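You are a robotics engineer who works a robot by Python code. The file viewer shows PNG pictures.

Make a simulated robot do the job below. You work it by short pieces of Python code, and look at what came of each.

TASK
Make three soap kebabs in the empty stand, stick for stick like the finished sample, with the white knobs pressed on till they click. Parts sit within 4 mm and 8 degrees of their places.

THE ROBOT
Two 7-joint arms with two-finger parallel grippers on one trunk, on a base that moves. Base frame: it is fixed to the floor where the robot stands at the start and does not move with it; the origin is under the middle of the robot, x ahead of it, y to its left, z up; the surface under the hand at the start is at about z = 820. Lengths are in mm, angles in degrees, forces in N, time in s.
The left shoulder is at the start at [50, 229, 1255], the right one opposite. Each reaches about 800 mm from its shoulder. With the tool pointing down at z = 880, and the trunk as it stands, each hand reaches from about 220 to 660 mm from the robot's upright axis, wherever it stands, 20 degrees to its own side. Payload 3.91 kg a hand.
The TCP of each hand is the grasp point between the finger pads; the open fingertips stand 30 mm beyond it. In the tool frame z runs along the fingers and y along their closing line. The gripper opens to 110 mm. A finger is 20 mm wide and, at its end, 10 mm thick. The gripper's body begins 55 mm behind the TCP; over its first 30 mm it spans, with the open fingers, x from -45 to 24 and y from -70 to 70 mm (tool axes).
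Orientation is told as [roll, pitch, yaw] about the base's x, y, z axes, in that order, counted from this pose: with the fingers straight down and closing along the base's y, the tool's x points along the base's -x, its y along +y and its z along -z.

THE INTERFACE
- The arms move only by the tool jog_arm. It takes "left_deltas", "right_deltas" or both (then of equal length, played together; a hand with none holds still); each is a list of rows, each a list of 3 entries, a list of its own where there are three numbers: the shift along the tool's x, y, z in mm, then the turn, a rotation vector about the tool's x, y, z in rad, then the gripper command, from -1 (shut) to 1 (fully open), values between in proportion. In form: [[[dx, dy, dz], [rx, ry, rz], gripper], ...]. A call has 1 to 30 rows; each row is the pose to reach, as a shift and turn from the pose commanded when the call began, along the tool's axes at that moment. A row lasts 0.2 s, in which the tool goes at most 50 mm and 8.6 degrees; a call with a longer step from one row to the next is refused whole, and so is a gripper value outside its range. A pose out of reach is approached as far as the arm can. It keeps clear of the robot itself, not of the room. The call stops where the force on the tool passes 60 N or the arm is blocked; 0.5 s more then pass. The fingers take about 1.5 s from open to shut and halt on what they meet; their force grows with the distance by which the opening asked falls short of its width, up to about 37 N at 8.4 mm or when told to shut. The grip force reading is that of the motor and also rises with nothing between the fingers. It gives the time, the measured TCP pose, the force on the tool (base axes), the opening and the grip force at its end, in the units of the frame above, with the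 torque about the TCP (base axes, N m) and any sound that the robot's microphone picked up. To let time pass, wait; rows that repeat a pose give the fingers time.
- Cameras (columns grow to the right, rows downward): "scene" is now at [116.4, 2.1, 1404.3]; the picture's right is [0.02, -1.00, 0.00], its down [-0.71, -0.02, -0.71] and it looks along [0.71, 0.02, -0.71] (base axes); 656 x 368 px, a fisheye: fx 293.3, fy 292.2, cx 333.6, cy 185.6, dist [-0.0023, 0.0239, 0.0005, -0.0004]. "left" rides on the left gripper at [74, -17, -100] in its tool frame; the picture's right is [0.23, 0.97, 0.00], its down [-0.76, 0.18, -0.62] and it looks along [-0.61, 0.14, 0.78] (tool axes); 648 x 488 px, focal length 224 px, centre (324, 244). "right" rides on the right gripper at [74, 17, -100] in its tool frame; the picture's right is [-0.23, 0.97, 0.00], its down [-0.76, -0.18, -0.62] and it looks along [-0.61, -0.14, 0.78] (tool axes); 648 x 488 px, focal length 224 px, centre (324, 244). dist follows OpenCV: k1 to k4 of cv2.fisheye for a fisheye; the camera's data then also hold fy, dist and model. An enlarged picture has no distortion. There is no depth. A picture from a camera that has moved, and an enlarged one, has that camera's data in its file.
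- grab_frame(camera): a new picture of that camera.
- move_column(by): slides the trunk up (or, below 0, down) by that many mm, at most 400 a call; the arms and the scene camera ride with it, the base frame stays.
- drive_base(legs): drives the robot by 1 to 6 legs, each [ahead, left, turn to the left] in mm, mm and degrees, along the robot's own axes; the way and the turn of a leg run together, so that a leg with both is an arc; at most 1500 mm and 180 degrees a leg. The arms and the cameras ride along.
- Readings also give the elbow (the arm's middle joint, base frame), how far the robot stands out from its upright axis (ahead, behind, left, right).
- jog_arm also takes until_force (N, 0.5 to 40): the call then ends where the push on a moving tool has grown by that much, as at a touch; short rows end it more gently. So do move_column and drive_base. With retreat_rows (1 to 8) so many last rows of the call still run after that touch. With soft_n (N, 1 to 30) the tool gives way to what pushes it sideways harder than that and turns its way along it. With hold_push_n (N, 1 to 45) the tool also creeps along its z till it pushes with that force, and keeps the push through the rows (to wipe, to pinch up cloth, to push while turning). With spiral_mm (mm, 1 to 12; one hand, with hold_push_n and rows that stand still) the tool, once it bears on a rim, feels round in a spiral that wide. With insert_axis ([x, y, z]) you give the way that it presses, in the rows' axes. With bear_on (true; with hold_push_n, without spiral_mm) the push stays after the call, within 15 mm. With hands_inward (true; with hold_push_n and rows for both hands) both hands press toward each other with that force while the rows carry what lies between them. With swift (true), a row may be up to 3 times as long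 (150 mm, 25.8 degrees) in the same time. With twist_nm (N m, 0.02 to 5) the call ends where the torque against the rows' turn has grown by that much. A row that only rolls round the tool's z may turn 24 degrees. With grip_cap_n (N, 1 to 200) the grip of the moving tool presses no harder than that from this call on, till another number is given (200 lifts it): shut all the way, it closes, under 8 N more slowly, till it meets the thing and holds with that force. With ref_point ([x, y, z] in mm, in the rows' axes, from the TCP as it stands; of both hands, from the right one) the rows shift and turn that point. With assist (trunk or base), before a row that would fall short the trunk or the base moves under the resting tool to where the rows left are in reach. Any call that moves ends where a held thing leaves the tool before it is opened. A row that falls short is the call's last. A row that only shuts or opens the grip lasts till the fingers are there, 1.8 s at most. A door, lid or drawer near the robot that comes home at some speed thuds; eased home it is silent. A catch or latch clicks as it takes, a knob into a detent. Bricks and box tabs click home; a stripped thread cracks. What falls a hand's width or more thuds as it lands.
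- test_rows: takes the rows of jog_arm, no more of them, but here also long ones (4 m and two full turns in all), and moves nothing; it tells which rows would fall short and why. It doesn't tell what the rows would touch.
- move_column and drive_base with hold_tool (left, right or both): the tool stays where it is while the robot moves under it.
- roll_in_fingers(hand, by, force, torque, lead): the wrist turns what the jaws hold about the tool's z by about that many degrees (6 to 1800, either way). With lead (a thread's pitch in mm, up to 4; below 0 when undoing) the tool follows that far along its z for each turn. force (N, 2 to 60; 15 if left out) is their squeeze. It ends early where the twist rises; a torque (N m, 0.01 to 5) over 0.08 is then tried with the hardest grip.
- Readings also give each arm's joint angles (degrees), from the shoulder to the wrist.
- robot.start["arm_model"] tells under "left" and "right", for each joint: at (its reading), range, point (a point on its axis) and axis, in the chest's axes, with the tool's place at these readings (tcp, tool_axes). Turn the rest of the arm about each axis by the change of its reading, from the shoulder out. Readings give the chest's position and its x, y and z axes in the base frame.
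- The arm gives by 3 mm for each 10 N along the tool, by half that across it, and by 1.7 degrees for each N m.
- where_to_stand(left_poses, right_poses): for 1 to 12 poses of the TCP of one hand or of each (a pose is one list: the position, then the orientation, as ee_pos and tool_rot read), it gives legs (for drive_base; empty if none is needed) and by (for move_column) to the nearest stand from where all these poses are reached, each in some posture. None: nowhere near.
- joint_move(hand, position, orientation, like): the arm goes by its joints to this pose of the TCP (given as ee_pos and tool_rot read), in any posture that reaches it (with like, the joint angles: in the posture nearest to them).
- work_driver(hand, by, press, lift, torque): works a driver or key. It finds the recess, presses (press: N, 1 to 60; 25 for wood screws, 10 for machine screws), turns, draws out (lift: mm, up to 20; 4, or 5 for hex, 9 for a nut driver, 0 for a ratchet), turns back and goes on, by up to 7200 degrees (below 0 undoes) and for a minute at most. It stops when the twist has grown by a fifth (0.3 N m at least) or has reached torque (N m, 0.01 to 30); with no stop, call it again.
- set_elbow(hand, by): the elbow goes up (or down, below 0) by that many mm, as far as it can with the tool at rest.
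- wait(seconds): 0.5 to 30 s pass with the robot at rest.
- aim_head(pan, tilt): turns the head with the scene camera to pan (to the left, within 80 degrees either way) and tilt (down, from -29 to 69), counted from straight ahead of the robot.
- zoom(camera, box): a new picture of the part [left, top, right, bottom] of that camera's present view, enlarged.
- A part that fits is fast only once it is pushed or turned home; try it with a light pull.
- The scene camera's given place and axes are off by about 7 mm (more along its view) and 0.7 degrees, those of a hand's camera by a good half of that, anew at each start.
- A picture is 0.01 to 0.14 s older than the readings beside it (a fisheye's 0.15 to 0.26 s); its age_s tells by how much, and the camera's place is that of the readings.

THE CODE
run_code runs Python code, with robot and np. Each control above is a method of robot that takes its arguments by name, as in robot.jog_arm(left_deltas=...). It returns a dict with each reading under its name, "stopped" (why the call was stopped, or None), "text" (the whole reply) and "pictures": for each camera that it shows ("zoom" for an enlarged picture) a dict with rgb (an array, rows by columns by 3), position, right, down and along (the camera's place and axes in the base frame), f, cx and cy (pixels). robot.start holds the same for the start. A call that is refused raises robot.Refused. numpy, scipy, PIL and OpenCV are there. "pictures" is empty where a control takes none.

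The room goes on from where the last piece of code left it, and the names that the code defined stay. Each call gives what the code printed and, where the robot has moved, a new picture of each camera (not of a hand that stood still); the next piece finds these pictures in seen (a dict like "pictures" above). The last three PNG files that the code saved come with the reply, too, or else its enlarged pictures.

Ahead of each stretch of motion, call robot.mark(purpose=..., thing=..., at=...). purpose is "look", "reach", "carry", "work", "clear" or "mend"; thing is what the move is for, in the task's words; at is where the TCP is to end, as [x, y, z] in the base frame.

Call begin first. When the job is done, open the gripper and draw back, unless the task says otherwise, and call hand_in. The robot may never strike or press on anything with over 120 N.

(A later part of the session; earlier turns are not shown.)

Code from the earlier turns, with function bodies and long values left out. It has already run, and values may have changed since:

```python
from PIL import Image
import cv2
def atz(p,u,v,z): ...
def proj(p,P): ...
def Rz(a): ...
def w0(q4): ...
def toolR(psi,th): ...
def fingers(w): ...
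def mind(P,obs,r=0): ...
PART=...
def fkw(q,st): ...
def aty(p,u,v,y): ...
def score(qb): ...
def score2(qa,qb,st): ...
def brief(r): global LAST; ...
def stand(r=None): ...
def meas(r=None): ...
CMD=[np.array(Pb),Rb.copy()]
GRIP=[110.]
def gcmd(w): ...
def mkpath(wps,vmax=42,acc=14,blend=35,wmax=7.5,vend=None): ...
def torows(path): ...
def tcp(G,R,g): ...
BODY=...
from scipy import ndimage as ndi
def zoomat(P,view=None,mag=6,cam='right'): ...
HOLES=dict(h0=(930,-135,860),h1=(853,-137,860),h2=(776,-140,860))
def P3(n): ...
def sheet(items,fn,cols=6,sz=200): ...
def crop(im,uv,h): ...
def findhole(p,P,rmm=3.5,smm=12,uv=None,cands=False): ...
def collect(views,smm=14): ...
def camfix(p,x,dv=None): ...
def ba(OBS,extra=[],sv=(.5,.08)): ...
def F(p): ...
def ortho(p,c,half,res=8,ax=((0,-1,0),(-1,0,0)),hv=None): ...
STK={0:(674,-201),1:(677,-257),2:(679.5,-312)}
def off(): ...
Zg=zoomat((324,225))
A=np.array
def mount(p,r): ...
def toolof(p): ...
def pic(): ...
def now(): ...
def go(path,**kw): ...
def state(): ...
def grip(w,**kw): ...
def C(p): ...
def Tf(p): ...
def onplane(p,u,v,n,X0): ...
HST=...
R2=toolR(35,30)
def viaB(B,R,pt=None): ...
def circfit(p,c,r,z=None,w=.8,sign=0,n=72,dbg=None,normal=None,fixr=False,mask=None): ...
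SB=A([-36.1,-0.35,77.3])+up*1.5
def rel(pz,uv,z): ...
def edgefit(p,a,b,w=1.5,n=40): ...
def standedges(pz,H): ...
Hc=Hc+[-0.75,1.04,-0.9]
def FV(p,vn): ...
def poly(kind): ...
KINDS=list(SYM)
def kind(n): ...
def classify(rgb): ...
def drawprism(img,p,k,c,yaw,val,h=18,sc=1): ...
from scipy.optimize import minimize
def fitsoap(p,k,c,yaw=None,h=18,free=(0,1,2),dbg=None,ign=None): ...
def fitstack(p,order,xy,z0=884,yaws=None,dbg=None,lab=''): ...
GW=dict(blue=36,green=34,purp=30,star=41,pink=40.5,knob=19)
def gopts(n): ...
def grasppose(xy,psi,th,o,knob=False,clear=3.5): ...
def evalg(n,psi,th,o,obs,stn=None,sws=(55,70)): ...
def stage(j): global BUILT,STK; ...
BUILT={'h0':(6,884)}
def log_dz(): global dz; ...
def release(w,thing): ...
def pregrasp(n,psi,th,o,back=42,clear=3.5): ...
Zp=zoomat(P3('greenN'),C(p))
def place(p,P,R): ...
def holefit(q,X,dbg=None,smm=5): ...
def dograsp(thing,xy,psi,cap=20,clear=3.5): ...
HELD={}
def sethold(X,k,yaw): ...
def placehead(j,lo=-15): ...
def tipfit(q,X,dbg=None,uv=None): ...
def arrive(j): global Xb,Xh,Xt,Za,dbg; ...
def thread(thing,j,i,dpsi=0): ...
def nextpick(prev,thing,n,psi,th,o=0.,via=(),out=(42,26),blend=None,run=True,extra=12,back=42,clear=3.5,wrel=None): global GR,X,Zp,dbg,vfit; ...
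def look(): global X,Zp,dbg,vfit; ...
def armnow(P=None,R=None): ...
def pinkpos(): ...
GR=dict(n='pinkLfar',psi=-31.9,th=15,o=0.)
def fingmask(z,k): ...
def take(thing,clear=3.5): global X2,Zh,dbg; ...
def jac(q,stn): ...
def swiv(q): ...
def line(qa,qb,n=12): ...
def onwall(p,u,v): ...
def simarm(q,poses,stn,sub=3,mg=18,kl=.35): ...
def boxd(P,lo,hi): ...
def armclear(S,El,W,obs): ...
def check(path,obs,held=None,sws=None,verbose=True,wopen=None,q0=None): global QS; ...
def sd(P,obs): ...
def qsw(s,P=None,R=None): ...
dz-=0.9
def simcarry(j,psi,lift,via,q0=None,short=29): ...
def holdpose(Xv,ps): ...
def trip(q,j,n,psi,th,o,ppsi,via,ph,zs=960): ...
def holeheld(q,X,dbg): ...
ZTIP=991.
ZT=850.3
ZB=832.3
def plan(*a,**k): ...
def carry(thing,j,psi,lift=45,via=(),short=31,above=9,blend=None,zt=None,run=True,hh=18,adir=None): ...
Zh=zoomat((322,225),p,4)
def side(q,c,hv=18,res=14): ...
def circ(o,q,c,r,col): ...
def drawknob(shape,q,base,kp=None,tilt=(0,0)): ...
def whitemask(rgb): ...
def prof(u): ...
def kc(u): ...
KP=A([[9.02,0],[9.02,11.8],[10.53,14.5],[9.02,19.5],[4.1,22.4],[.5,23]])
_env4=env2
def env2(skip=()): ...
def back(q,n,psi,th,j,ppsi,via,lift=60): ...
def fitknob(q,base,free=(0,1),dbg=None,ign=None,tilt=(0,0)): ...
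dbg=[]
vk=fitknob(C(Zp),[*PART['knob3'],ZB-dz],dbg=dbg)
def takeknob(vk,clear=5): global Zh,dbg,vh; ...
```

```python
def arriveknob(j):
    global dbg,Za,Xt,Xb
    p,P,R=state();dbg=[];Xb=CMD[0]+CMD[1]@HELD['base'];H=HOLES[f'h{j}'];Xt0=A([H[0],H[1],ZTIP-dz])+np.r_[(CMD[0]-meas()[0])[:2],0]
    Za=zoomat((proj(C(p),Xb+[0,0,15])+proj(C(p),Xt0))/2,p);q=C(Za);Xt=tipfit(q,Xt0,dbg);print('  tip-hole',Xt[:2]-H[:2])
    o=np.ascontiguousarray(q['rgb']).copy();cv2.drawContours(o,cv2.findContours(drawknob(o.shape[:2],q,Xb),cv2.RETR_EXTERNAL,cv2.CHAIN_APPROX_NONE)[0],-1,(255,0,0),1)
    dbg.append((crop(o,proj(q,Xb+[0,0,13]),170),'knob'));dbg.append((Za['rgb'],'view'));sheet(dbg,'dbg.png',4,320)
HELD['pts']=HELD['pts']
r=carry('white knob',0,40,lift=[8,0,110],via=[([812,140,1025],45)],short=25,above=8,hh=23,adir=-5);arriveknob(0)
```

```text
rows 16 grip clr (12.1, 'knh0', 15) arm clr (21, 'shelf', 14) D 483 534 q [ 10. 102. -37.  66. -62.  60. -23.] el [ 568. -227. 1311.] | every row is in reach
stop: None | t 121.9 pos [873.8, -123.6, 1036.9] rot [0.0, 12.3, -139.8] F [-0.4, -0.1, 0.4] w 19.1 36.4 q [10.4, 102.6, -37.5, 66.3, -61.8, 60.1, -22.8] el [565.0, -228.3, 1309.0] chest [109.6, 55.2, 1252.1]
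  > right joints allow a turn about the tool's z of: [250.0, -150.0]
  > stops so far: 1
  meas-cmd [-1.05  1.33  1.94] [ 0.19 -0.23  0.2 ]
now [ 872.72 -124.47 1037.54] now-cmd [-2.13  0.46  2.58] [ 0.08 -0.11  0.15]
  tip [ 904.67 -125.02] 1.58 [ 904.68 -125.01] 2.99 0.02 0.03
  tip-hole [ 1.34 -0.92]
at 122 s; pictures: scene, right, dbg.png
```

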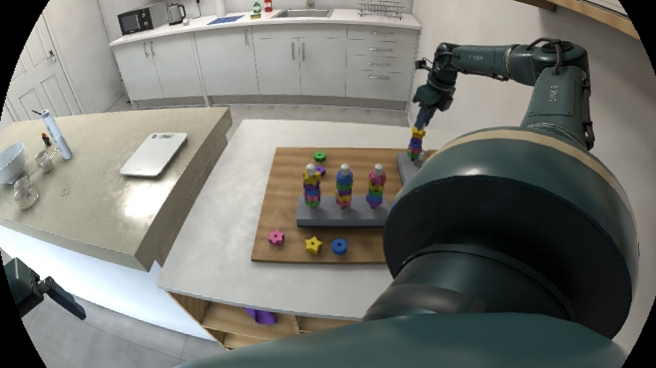

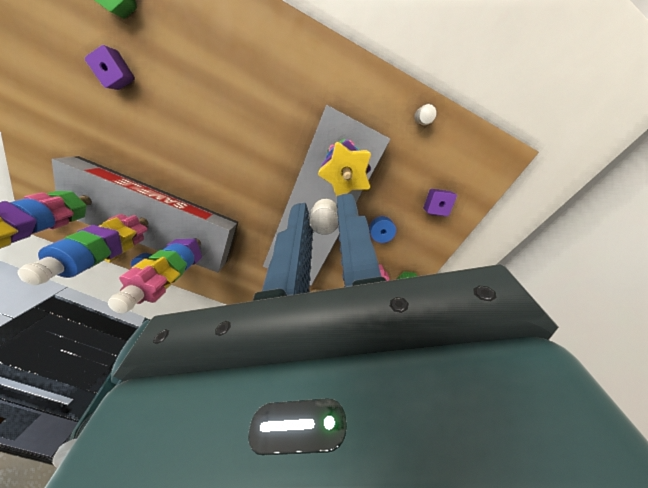

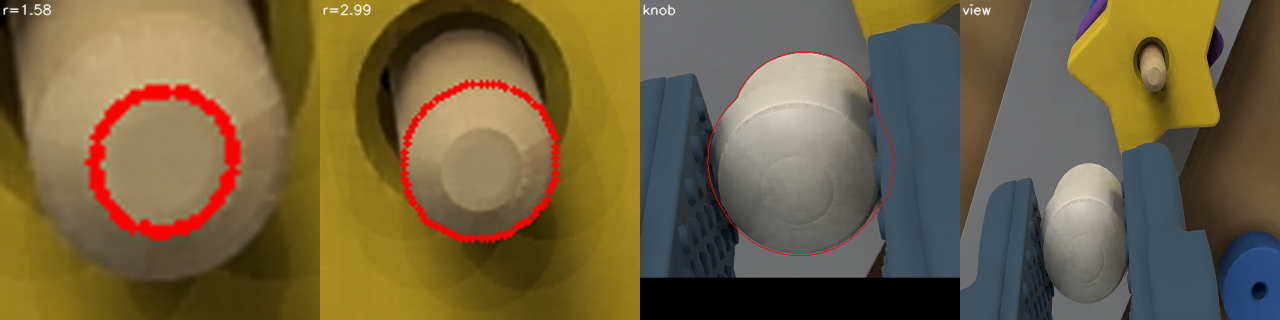

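```python
def setknob(j):
    global z0dz
    R=CMD[1];top=A(Xt);pts_=[Xb+(top+[0,0,5]-Xb)*s for s in(.12,.36,.64,.86,.97)]+[top+[0,0,z] for z in (3.5,2,.8,-.4,-1.6,-2.8,-4,-5.2,-6.4,-7.6,-8.8,-10,-11)]
    path=[(X_-R@HELD['base'],R,0) for X_ in pts_];b,a,t=check(path,env2((f'kh{j}',f'knh{j}')),wopen=21);assert a[0]>8
    robot.mark(purpose='carry',thing='white knob',at=path[-4][0].tolist());z0dz=dz;r=go(path,until_force=4)
    if r['stopped']: CMD[0]=A([*path[-1][0][:2],meas()[0][2]-z0dz]);CMD[1]=R
    print('  knob base z',(meas()[0]+R@HELD['base'])[2].round(1),'tip',ZTIP)
def knobview():
    global Zh
    p,P,R=state();Zh=zoomat((324,215),p,5);q=C(Zh);o=np.ascontiguousarray(q['rgb']).copy();cv2.drawContours(o,cv2.findContours(drawknob(o.shape[:2],q,CMD[0]+CMD[1]@HELD['base']),cv2.RETR_EXTERNAL,cv2.CHAIN_APPROX_NONE)[0],-1,(255,0,0),1);return o
setknob(0);o=knobview()
zs=robot.zoom(camera='scene',box=[390,100,450,160])['pictures']['zoom']
Image.fromarray(np.hstack([o,cv2.resize(zs['rgb'],(488,488))])).save('k.png')
```

```text
rows 18 grip clr (114.6, 'stand', 17) arm clr (28, 'bracket', 0) D 538 562 q [  9.  88. -17.  54. -82.  72. -25.] el [ 580. -217. 1238.] | every row is in reach
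stop: stopped in row 18 (right hand): the force on the tool changed by as much as was asked; the commanded pose now lies on the row's line, as far along as the tool got | t 126.3 pos [900.4, -126.7, 1017.3] rot [0.0, 12.3, -139.8] F [-0.7, -0.1, -0.1] w 19.1 36.9 q [8.7, 88.9, -18.0, 54.3, -80.2, 70.7, -24.9] el [580.0, -219.9, 1243.1] chest [109.7, 55.1, 1252.1]
  > right joints allow a turn about the tool's z of: [190.0, -140.0]
  > heard: snap
  > stops so far: 1
  > stopped in row 18 (right hand): the force on the tool changed by as much as was asked; the commanded pose now lies on the row's line, as far along as the tool got
  meas-cmd [0. 0. 0.] [0. 0. 0.]
  knob base z 981.3 tip 991.0
now [ 899.69 -128.21 1016.5 ] now-cmd [-1.41 -0.19  1.15] [ 0.09 -0.03  0.21]
at 126 s; pictures: scene, right, k.png
```

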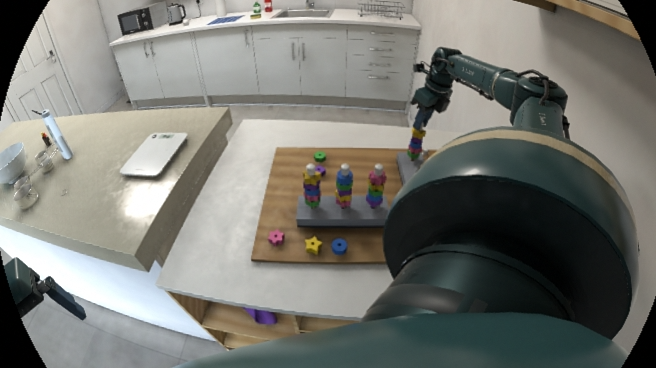

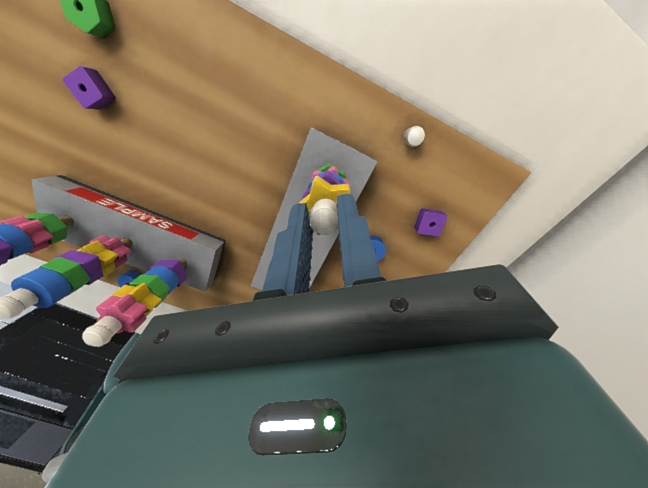

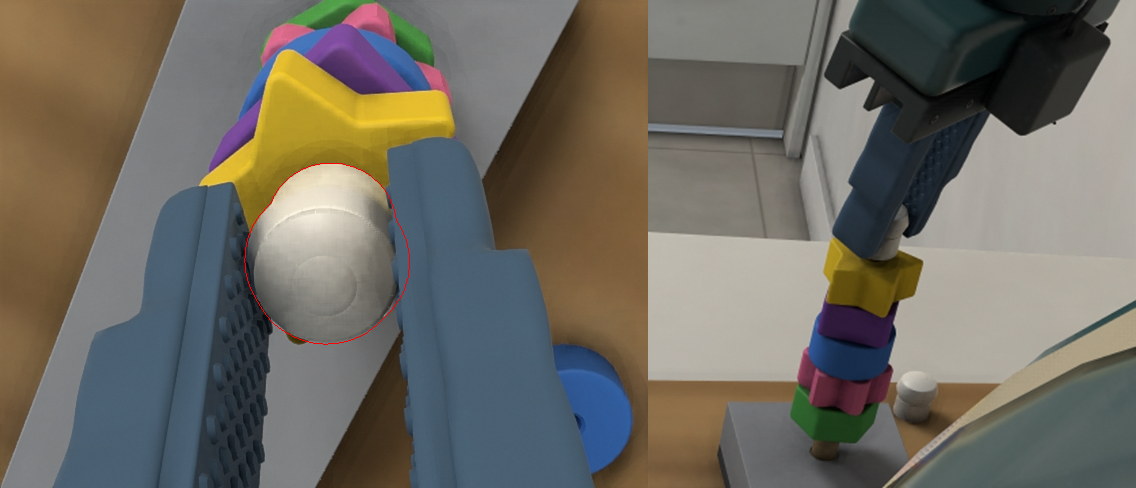

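```python
def pulltest():
    b0=zoomat((324,200),pic());P0=CMD[0].copy()
    robot.mark(purpose='work',thing='white knob (light pull)',at=(P0+[0,0,4]).tolist());go([(P0+[0,0,z],CMD[1],0) for z in(1.5,3,4)],until_force=5)
    b1=zoomat((324,200),pic());s1=robot.zoom(camera='scene',box=[390,100,450,160])['pictures']['zoom']
    Image.fromarray(np.hstack([b0['rgb'],b1['rgb']])).save('k.png');return P0,b0,b1,s1
P0k,b0,b1,s1=pulltest()
def area(b,k): return int((classify(b['rgb'])==KINDS.index(k)).sum())
print(area(b0,'star'),area(b1,'star'),[ndi.center_of_mass(classify(b['rgb'])==3) for b in(b0,b1)],[ndi.center_of_mass(classify(b['rgb'])==1) for b in(zs,s1)])
Image.fromarray(np.hstack([zs['rgb'],s1['rgb']])).save('k2.png')
```

```text
stop: None | t 127.2 pos [900.8, -128.0, 1020.5] rot [0.0, 12.3, -139.8] F [-0.5, 0.6, -0.6] w 19.1 37.3 q [7.7, 90.3, -18.7, 54.9, -78.2, 70.0, -24.9] el [579.7, -220.7, 1248.5] chest [109.7, 55.1, 1252.1]
  > right joints allow a turn about the tool's z of: [190.0, -140.0]
  > stops so far: 1
  meas-cmd [-0.3   0.02  1.14] [ 0.19 -0.23  0.2 ]
25698 25780 [(np.float64(198.53786286870573), np.float64(324.26881469375047)), (np.float64(198.3511636927851), np.float64(324.2844065166796))] [(np.float64(541.3858235172556), np.float64(255.1690431907419)), (np.float64(541.359378238342), np.float64(255.91668393782385))]
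at 127 s; pictures: scene, right, k.png, k2.png
```

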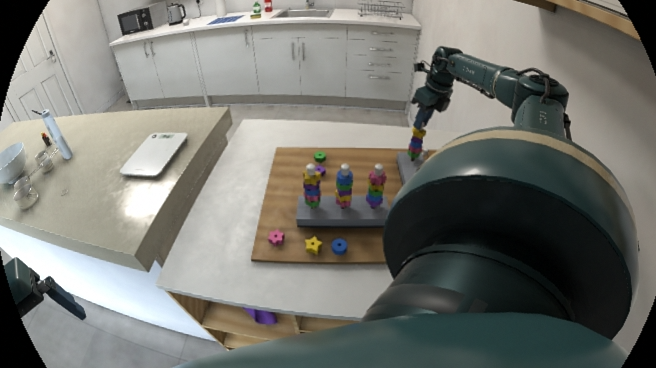

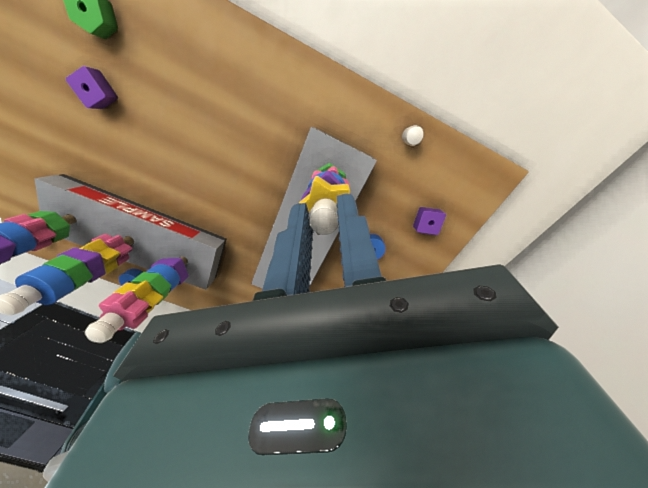

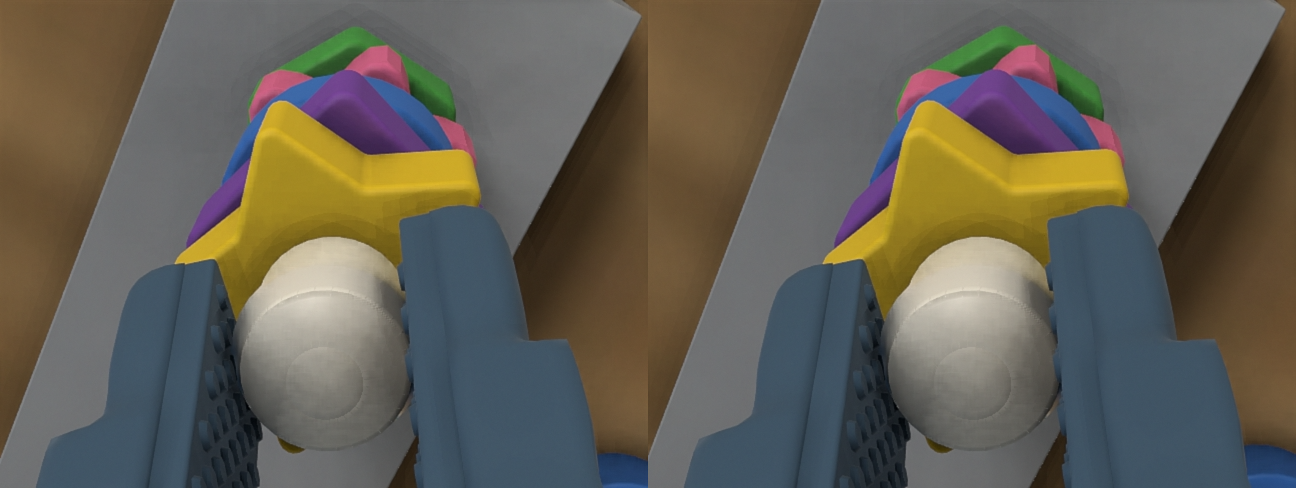

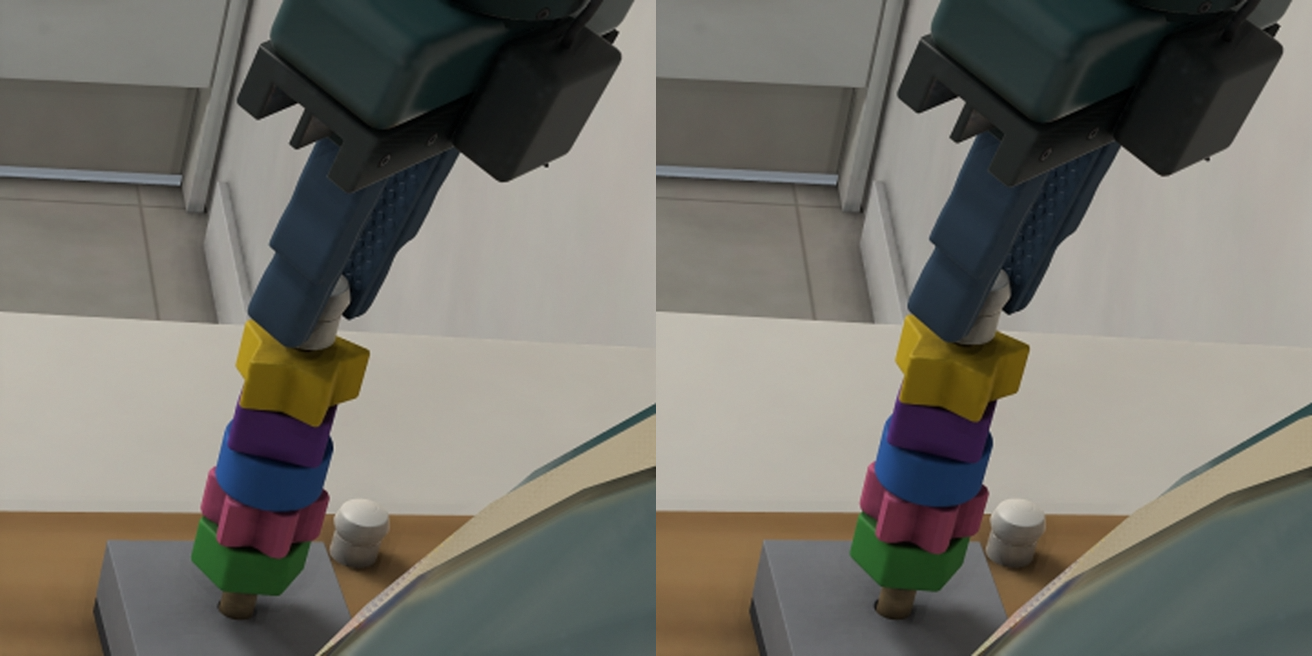

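```python
robot.mark(purpose='work',thing='first kebab back down',at=P0k.tolist());r=go([(P0k+[0,0,z],CMD[1],0) for z in(2.2,.8,0)],until_force=4)
BUILT['h0']=(22,1004)
def tostick(i,via,psi=2,out=(14,34),q0=None,run=False,prev='white knob',blend=None):
    R1_=toolR(psi,30);Pp=tcp(A([*STK[i],980])-Rz(psi)@[36,0,0],R1_,15);P0,Rc=CMD
    wps=[(P0-Rz(GR['ppsi'])@[out[0],0,0]+[0,0,out[1]],Rc,34)]+[(A(Pv,float),toolR(ps,tv),30) for Pv,ps,tv in via]+[(Pp,R1_,28)]
    sv=GRIP[0];GRIP[0]=34;path=mkpath(wps,blend=blend or [18]+[70]*len(via));b,a,t=check(path,env2(),q0=q0);GRIP[0]=sv
    print('   elbow z',[int(fkw(q_,stand())[2][3][2]) for q_ in QS],'j2 max',QS[:,1].max().round());return path,b,a
for via in ([],[([780,-150,1000],20,25)],[([780,-140,940],20,25),([650,-160,960],5,30)],[([820,-140,1040],30,45)],[([780,-100,960],0,30),([640,-170,990],0,30)]):
    tostick(1,via,out=(45,12))
```

```text
stop: None | t 128.3 pos [900.7, -127.3, 1016.0] rot [0.0, 12.2, -139.7] F [0.0, 0.6, 0.4] w 19.1 37.6 q [8.2, 89.4, -18.3, 54.6, -79.5, 70.3, -24.8] el [580.7, -220.1, 1245.3] chest [109.8, 55.1, 1252.1]
  > right joints allow a turn about the tool's z of: [190.0, -140.0]
  > stops so far: 1
  meas-cmd [-0.4   0.72  0.64] [ 0.13 -0.15  0.3 ]
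rows 10 grip clr (-1.6, 'st1', 7) arm clr (-70, 'shelf', 7) D 321 555 q [  28.  137. -106.  124.  -39.  -12.  -15.] el [ 435. -266. 1440.] | every row is in reach
   elbow z [1272, 1313, 1355, 1385, 1408, 1424, 1435, 1439, 1439, 1439] j2 max 137.0
rows 11 grip clr (-2.1, 'st1', 8) arm clr (-67, 'shelf', 10) D 321 555 q [  23.  136. -105.  124.  -48.  -15.   -4.] el [ 447. -255. 1444.] | every row is in reach
   elbow z [1273, 1314, 1351, 1376, 1399, 1419, 1432, 1439, 1442, 1443, 1443] j2 max 136.0
rows 13 grip clr (4.4, 'knh0', 0) arm clr (-27, 'shelf', 4) D 301 556 q [  1. 133. -98. 124. -63. -29.  21.] el [ 508. -197. 1449.] | every row is in reach
   elbow z [1270, 1310, 1340, 1355, 1368, 1386, 1405, 1417, 1426, 1436, 1444, 1448, 1449] j2 max 133.0
rows 14 grip clr (-2.3, 'st1', 11) arm clr (-70, 'shelf', 8) D 321 556 q [  32.  138. -107.  124.  -27.  -11.  -28.] el [ 423. -276. 1435.] | every row is in reach
   elbow z [1271, 1312, 1342, 1358, 1366, 1368, 1358, 1382, 1401, 1414, 1424, 1430, 1433, 1434] j2 max 138.0
rows 15 grip clr (4.4, 'knh0', 0) arm clr (-20, 'shelf', 3) D 287 555 q [-16. 132. -92. 124. -65. -39.  30.] el [ 546. -154. 1438.] | every row is in reach
   elbow z [1273, 1314, 1341, 1359, 1376, 1396, 1412, 1413, 1421, 1432, 1440, 1445, 1442, 1439, 1437] j2 max 140.0
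at 128 s; pictures: scene, right
```

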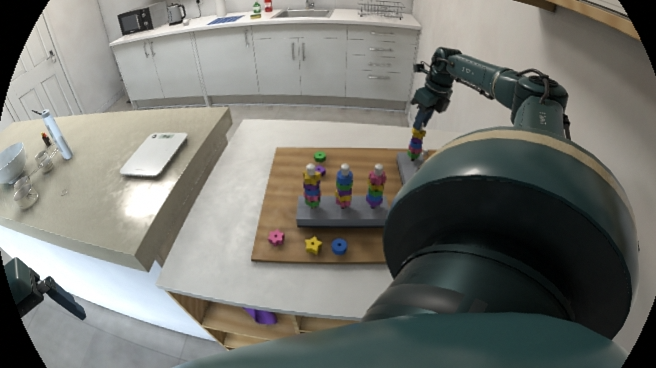

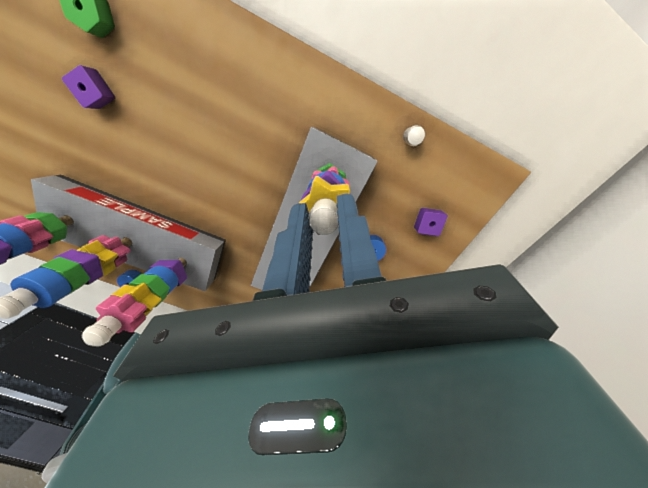

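```python
release(38,'white knob')
robot.mark(purpose='clear',thing='first kebab (elbow down, clear of the wall shelf)',at=CMD[0].tolist())
r=robot.set_elbow(hand='right',by=-115);brief(r);print(meas()[0]-CMD[0])
for via in ([],[([780,-140,1030],20,25),([640,-190,1020],5,30)]):
    tostick(1,via,out=(30,30))
```

```text
stop: None | t 128.8 pos [900.7, -127.3, 1016.1] rot [0.0, 12.2, -139.7] F [-0.6, -0.4, 0.0] w 37.7 0.0 q [8.2, 89.3, -18.3, 54.6, -79.6, 70.3, -24.8] el [580.8, -222.0, 1246.0] chest [109.7, 55.1, 1252.1]
  > right joints allow a turn about the tool's z of: [190.0, -140.0]
  > stops so far: 1
  meas-cmd [-0.4   0.72  0.74] [ 0.13 -0.15  0.3 ]
stop: None | t 130.5 pos [900.5, -127.4, 1015.7] rot [-0.1, 12.2, -139.8] F [0.3, -0.7, -0.7] w 37.7 0.0 q [16.9, 63.2, 27.7, 54.5, -132.8, 96.3, -32.4] el [580.4, -171.4, 1132.0] chest [109.9, 55.3, 1252.2]
  > stops so far: 1
[-0.6   0.62  0.34]
rows 11 grip clr (-2.0, 'st1', 8) arm clr (119, 'st1', 3) D 321 557 q [ -33.   11.   86.  124. -134.   94.   -6.] el [ 285. -224. 1001.] | every row is in reach
   elbow z [1131, 1130, 1104, 1076, 1056, 1040, 1028, 1017, 1007, 1002, 1001] j2 max 64.0
rows 12 grip clr (4.4, 'knh0', 0) arm clr (119, 'st1', 3) D 292 557 q [ -37.   12.   85.  124. -132.   92.   -4.] el [ 278. -235. 1010.] | every row is in reach
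   elbow z [1131, 1129, 1099, 1069, 1045, 1027, 1016, 1010, 1007, 1008, 1009, 1010] j2 max 64.0
at 131 s; pictures: scene, right
```

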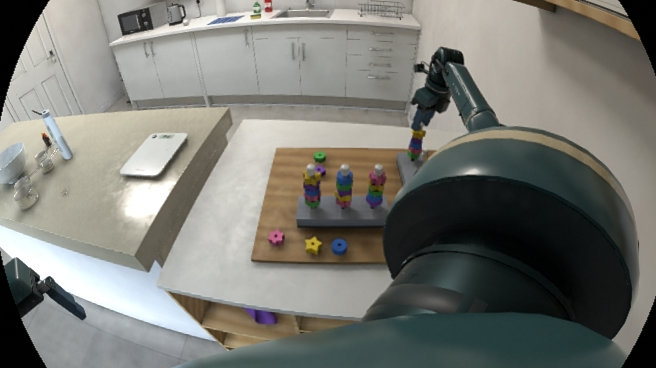

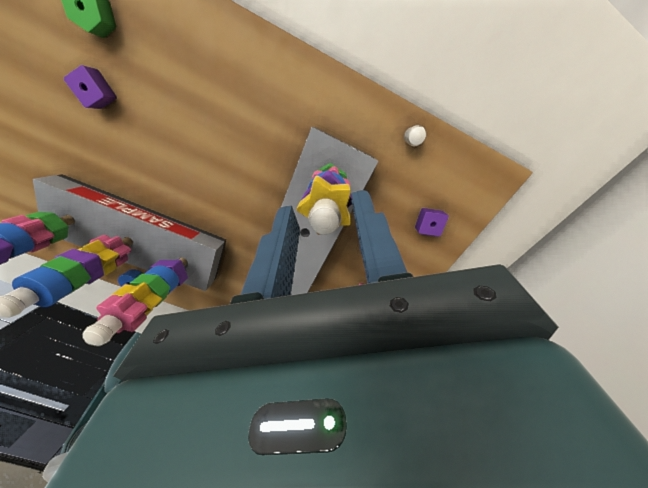

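```python
def clrs(path,obs,held=None,wopen=None): return [round(mind(P+np.vstack([BODY,fingers(wopen or max(w,6))]+([held] if held is not None else []))@R.T,obs)[0]) for P,R,w in path]
STK={1:(676.8,-256.5),2:(679.5,-312)}
path,b,a=tostick(1,[([770,-150,1040],18,24),([640,-205,1020],4,30)],out=(30,30));print(clrs(path,env2()))
path[0]=(path[0][0],path[0][1],38)
robot.mark(purpose='reach',thing='second stick',at=path[-1][0].tolist());r=go(path);log_dz();p,P,R=state()
def stickfit(q,xy,dbg,ztip=982.,zcol=876.):
    t=tipfit(q,A([*xy,ztip-dz]),dbg);c,rr,e=circfit(q,[*t[:2],850.5-dz],14.3,w=.8,dbg=dbg);print('  holder',c,round(rr,2),round(e,2));return t,c
Zp=zoomat([*STK[1],915],C(p));dbg=[];t_,c_=stickfit(C(Zp),STK[1],dbg);dbg.append((Zp['rgb'],''));sheet(dbg,'dbg.png',4,300)
```

```text
rows 12 grip clr (4.4, 'knh0', 0) arm clr (121, 'st1', 3) D 298 557 q [ -37.   12.   84.  124. -131.   91.   -3.] el [ 276. -238. 1013.] | every row is in reach
   elbow z [1131, 1129, 1103, 1075, 1054, 1037, 1026, 1019, 1012, 1012, 1012, 1013] j2 max 64.0
[4, 12, 30, 53, 82, 108, 81, 48, 26, 12, 16, 20]
stop: None | t 133.4 pos [633.1, -257.4, 996.1] rot [-0.1, 30.1, -177.9] F [-0.1, -0.1, -0.2] w 28.2 0.0 q [-41.9, 12.3, 83.0, 124.5, -129.0, 88.3, -0.2] el [270.8, -251.5, 1028.0] chest [109.7, 55.1, 1251.8]
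  > right joints allow a turn about the tool's z of: [210.0, -180.0]
  > stops so far: 1
  meas-cmd [-0.23  0.62  3.11] [ 0.09 -0.1   0.15]
now [ 633.39 -256.54  995.49] now-cmd [0.06 1.48 2.5 ] [0.09 0.07 0.13]
  tip [ 676.54 -257.61] 1.58 [ 676.55 -257.58] 2.97 0.01 0.02
  holder [ 677.1  -257.73  847.39] 14.03 0.03
at 133 s; pictures: scene, right, dbg.png
```

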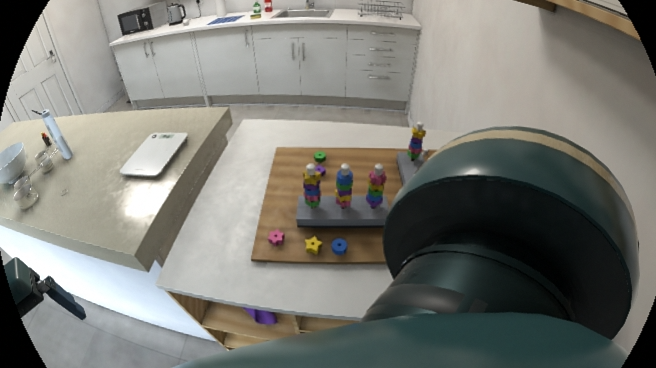

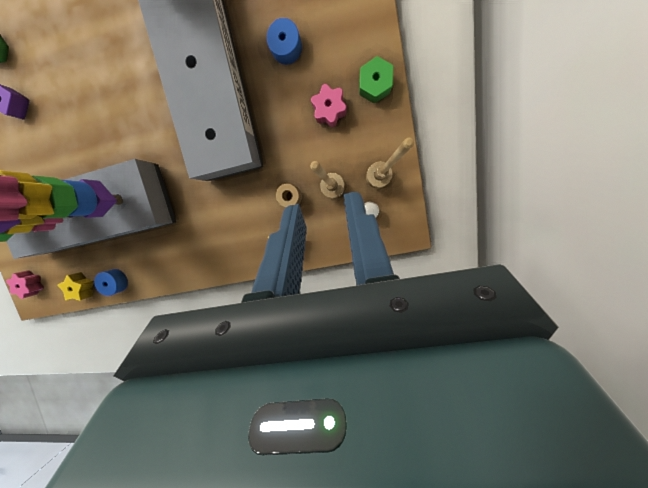

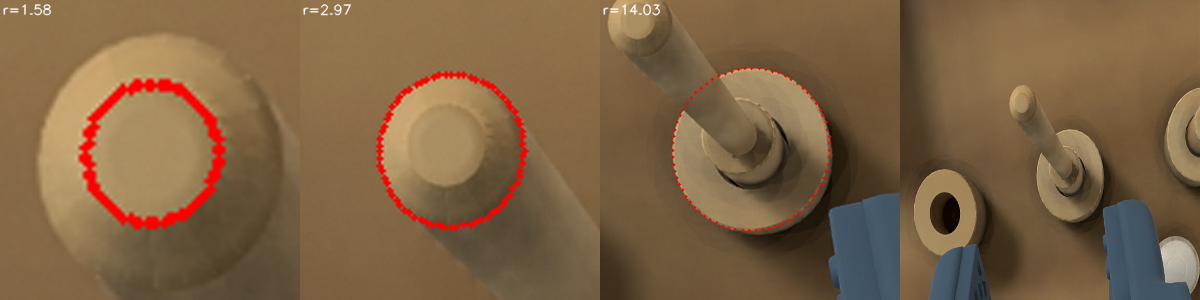

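```python
def takestick(i,thing,t_,c_):
    global SB,HST,dbg,TIPT,Zg
    R=CMD[1];xy=c_[:2]+(t_[:2]-c_[:2])*.4;P=tcp([*xy,901-dz],R,15)
    path=mkpath([(P,R,26)],vmax=25,acc=10);b,a,t=check(path,env2());assert b[0]>5 and a[0]>8
    robot.mark(purpose='reach',thing=thing,at=P.tolist());go(path);log_dz();p,P_,R_=state();Zg=zoomat((322,225),p);q=C(Zg);dbg=[]
    tp=tipfit(q,A([*t_[:2],982-dz]),dbg);c2,r2,e2=circfit(q,tp-[0,0,1.5],3,w=.2);k=2.99/r2;tp=q['position']+(tp-q['position'])*k
    ho,rh,eh=circfit(q,[*c_[:2],tp[2]-131.5],14,w=.7,dbg=dbg);co,rc,ec=circfit(q,[*(ho[:2]+(tp[:2]-ho[:2])*.2),tp[2]-106.5],5.9,w=.45,dbg=dbg)
    print('  tip',tp,'collar',co,round(rc,2),'holder',ho,round(rh,2));T=lambda X_:CMD[1].T@(X_-CMD[0]);print('  tool',T(tp),T(co))
    assert abs(T(co)[1])<2
    grip(0,grip_cap_n=200);p,P_,R_=state();z=zoomat((322,225),p);t2=tipfit(C(z),tp,dbg);TIPT=T(t2);print('  tip after',TIPT)
    u=T(tp)-T(co);u[1]=0;u/=np.linalg.norm(u);SB=T(co)-43.5*u;SB[1]=0;print('  SB',SB,'lean',np.degrees(np.arctan2(u[0],-u[2]))-30)
    HST=np.vstack([SB+u*s+A([np.cos(a)*.866,np.sin(a),np.cos(a)*.5])*(6 if s<45 else 3) for s in range(0,151,10) for a in np.arange(0,6.28,1.05)])
    dbg.append((Zg['rgb'],''));sheet(dbg,'dbg.png',4,280);STK.pop(i)
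takestick(1,'second stick',t_,c_)
```

```text
rows 6 grip clr (7.1, 'col1', 5) arm clr (101, 'st1', 5) D 324 376 q [ -36.   12.   73.  112. -138.   76.   -5.] el [ 283. -233. 1007.] | every row is in reach
stop: None | t 135.7 pos [669.5, -258.4, 913.2] rot [-0.1, 30.0, -177.9] F [-0.6, 1.2, 0.1] w 26.2 0.1 q [-36.8, 12.3, 72.7, 111.8, -137.1, 76.1, -4.7] el [280.5, -237.2, 1010.9] chest [109.7, 55.1, 1251.8]
  > right joints allow a turn about the tool's z of: [210.0, -190.0]
  > stops so far: 1
  meas-cmd [ 0.12 -0.46  2.32] [0.09 0.   0.15]
now [ 668.28 -257.39  913.59] now-cmd [-1.1   0.55  2.7 ] [0.06 0.08 0.08]
  tip [ 678.16 -256.63] 1.54 [ 678.17 -256.61] 2.92 0.01 0.01
  tip [ 677.99 -256.21  978.38] collar [ 677.98 -256.04  871.88] 5.81 holder [ 678.22 -256.24  846.88] 14.1
  tool [ 41.26  -1.43 -54.13] [-12.   -1.6  38.1]
stop: None | t 136.5 pos [669.5, -258.2, 913.3] rot [-0.1, 30.0, -177.9] F [0.5, 0.4, 0.4] w 4.9 37.7 q [-36.8, 12.3, 72.7, 111.9, -137.0, 76.1, -4.7] el [280.5, -237.2, 1010.9] chest [109.7, 55.1, 1251.8]
  > right joints allow a turn about the tool's z of: [210.0, -190.0]
  > stops so far: 1
  meas-cmd [ 0.12 -0.26  2.42] [0.09 0.   0.15]
now [ 668.25 -257.18  913.7 ] now-cmd [-1.13  0.76  2.82] [0.11 0.09 0.1 ]
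  tip [ 678.13 -257.64] 1.58 [ 678.14 -257.63] 2.98 0.0 0.02
  tip after [ 41.33   0.01 -54.08]
  SB [-33.76   0.    75.77] lean 0.005891404554795088
at 137 s; pictures: scene, right, dbg.png
```

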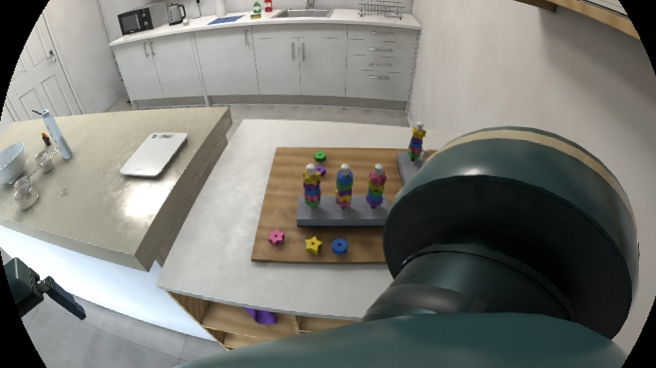

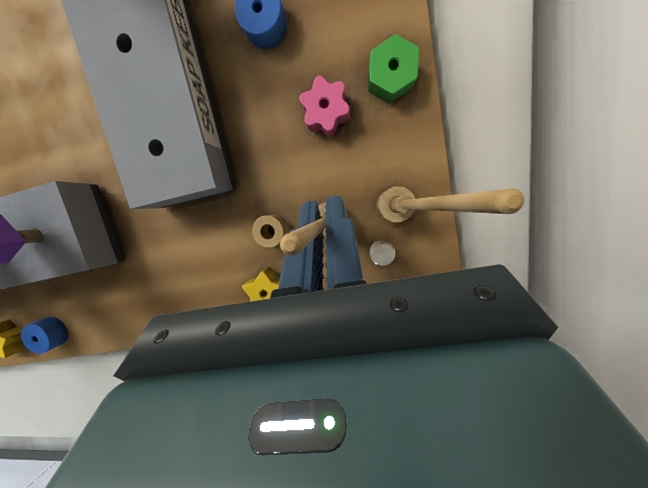

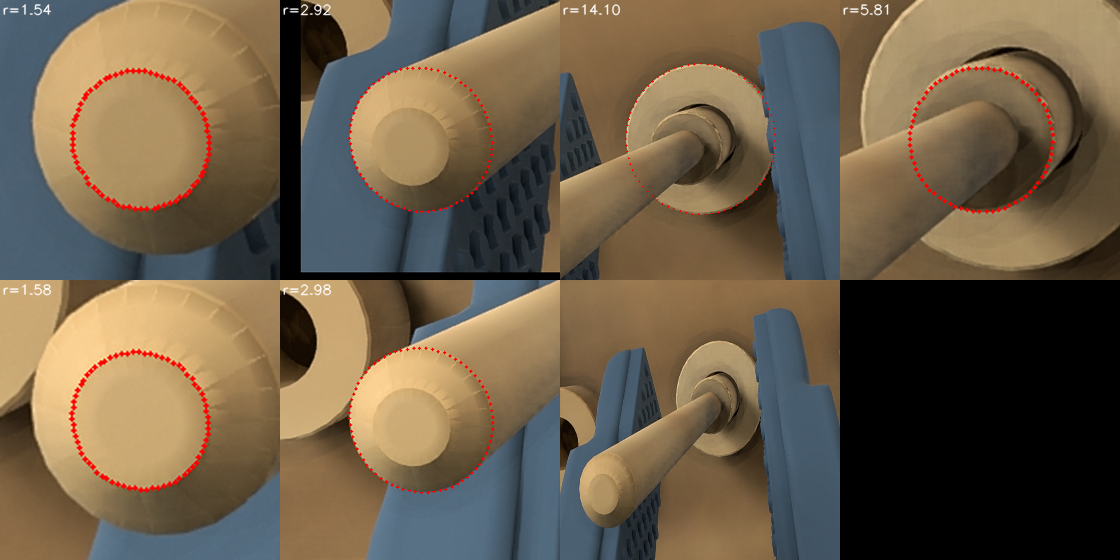

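```python
def carrystick(i,j,thing,psi,via,run=True,adir=None):
    global Hc,dbg,E0,Zc0,R2
    R1_=CMD[1];B0=CMD[0]+R1_@SB;R2=toolR(psi,30);H=HOLES[f'h{j}'];Bpre=A([H[0],H[1],886])-Rz(psi if adir is None else adir)@[29,0,0]
    wps=[(viaB(B0+[0,0,48],R1_),R1_,0)]+[(viaB(Bv,toolR(ps,30)),toolR(ps,30),0) for Bv,ps in via]+[(viaB(Bpre,R2),R2,0)]
    path=mkpath(wps,vmax=36,acc=8,blend=[14]+[30]*len(via));ob=env2((f'hold{i}',));b,a,t=check(path,ob,HST,wopen=6);print(clrs(path,ob,HST,6))
    if not run: return
    assert b[0]>6 and a[0]>8 and 'every row is in reach' in t
    robot.mark(purpose='carry',thing=thing,at=path[-1][0].tolist());go(path);log_dz();p,P,R=state();dbg=[]
    H0=A([H[0],H[1],868-dz])+np.r_[(CMD[0]-meas()[0])[:2],0];Zc0=zoomat(H0,C(p),4);q=C(Zc0);h=findhole(q,H0,6,6);Hc,rr,e=circfit(q,atz(q,*h[0],H0[2]),6.4,w=.5,dbg=dbg);print('  hole',Hc,rr,e)
    z=zoomat((322,225),p);t2=tipfit(C(z),CMD[0]+CMD[1]@TIPT,dbg);print('  tip moved',CMD[1].T@(t2-CMD[0])-TIPT);dbg.append((Zc0['rgb'],''));sheet(dbg,'dbg.png',4,280)
carrystick(1,1,'second stick',45,[([688,-212,904],6),([745,-170,902],22)])
```

```text
rows 13 grip clr (11.0, 'st2', 0) arm clr (112, 'st2', 12) D 339 465 q [ -29.   44.   60.   88. -115.   81.  -34.] el [ 446. -258. 1062.] | every row is in reach
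[11, 14, 31, 42, 50, 38, 34, 31, 27, 23, 20, 19, 18]
stop: None | t 139.5 pos [803.1, -151.4, 970.5] rot [0.0, 30.1, -135.0] F [-0.5, -0.3, -0.7] w 4.9 37.4 q [-28.3, 44.1, 60.5, 88.5, -115.0, 81.5, -33.7] el [448.5, -256.9, 1060.2] chest [109.8, 55.1, 1252.4]
  > right joints allow a turn about the tool's z of: [230.0, -140.0]
  > stops so far: 1
  meas-cmd [0.36 2.59 2.  ] [ 0.07 -0.07  0.  ]
now [ 803.53 -153.52  971.77] now-cmd [0.79 0.46 3.27] [0.07 0.06 0.15]
  hole [ 828.42 -128.6   866.  ] 6.376122431007631 0.055154370202725934
  tip [ 808.92 -147.75] 1.58 [ 808.93 -147.74] 2.98 0.0 0.01
  tip moved [ 0.02 -0.05  0.01]
at 140 s; pictures: scene, right, dbg.png
```

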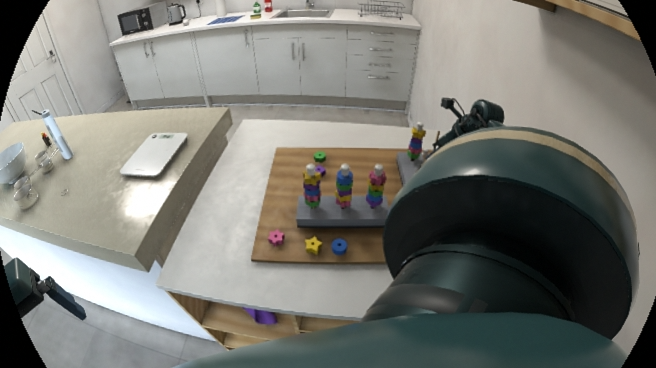

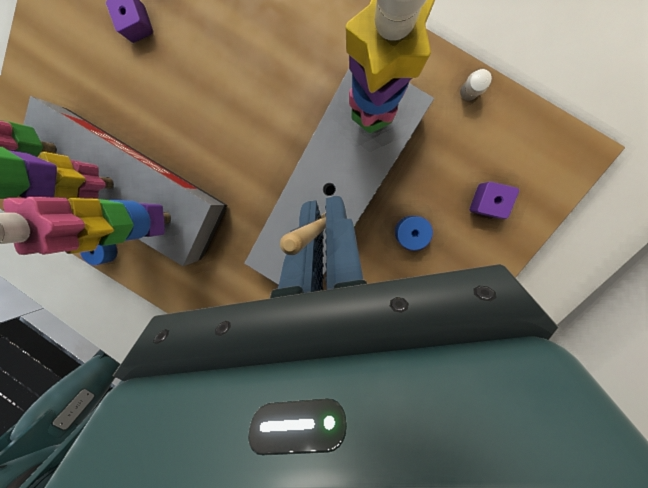

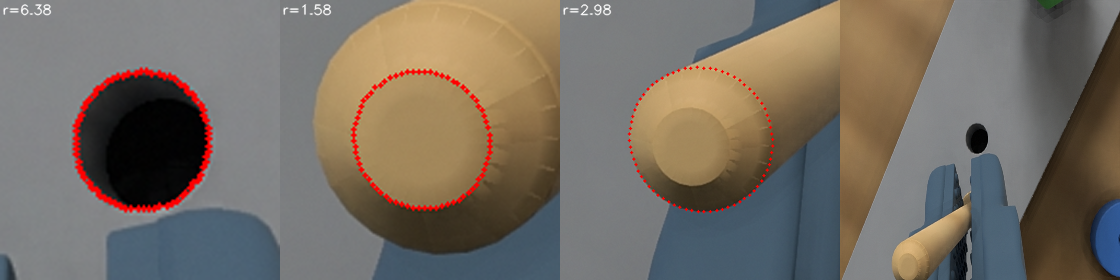

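```python
def refs(names,H,span):
    p=pic();out={};Rm=Rz(2.8)
    for n in names:
        X0=A([*PART[n],ZT-2])+np.r_[H[:2]-HOLES[HN][:2],H[2]-866];z=zoomat(X0,C(p));q=C(z);h=findhole(q,X0,3.5,6);c=atz(q,*h[0],X0[2]-.9);c=circfit(q,c+[0,0,.9],4.5,w=.45,fixr=True)[0];out[n]=(c,q['position'])
    z=zoomat(H+Rm@[np.mean(span),0,0],C(p),2.5);q=C(z)
    for s,sp in ((1,(span[0],span[1])),(-1,(span[2],span[3]))):
        o=edgefit(q,H+Rm@[sp[0],40*s,0],H+Rm@[sp[1],40*s,0],2.5);out[s]=(o,(Rm.T@(H+Rm@[0,40*s,0]-q['position'])))
    return out
def refshift(a,b):
    M=[];y=[];Rm=Rz(2.8)
    for k in a:
        if k in(1,-1): d_=b[k][1];M.append([Rm[0,1],Rm[1,1],-d_[1]/d_[2]]);y.append(b[k][0]-a[k][0])
        else:
            d_=b[k][0]-b[k][1]
            for i in(0,1): M.append([i==0,i==1,-d_[i]/d_[2]]);y.append((b[k][0]-a[k][0])[i])
    M=A(M,float);s=np.linalg.lstsq(M,A(y),rcond=None)[0];print('  shift',s,'res',M@s-y);return s
def overhole(thing,names,span,adir):
    global Hc
    r0=refs(names,Hc,span);Bt=Hc+[0,0,5];R=CMD[1]
    path=mkpath([(viaB(Bt+[0,0,5]-Rz(adir)@[6,0,0],R),R,0),(viaB(Bt,R),R,0)],vmax=12,acc=5,blend=6);b,a,t=check(path,env2(),wopen=6);assert b[0]>6
    robot.mark(purpose='carry',thing=thing,at=path[-1][0].tolist());go(path);log_dz();r1=refs(names,Hc,span);return refshift(r0,r1)
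HN='h1';sh=overhole('second stick',['blueR','purpR'],(-25,30,12,50),45)
```

```text
rows 5 grip clr (33.2, 'kh0', 4) arm clr (108, 'st2', 4) D 467 480 q [ -24.   46.   54.   84. -116.   78.  -33.] el [ 463. -247. 1063.] | every row is in reach
stop: None | t 141.0 pos [821.4, -135.3, 955.5] rot [0.1, 30.1, -134.9] F [-0.9, -0.4, 0.1] w 4.9 36.8 q [-24.6, 46.3, 54.6, 84.3, -115.9, 78.0, -33.1] el [461.0, -248.8, 1063.1] chest [109.7, 55.1, 1252.4]
  > right joints allow a turn about the tool's z of: [230.0, -140.0]
  > stops so far: 1
  meas-cmd [-0.9  -0.58  2.  ] [ 0.01 -0.13  0.05]
  shift [0.84 1.43 0.09] res [-0.   -0.02 -0.    0.07  0.07 -0.13]
at 141 s; pictures: scene, right, 517_zoom.png, 518_zoom.png, 519_zoom.png
```

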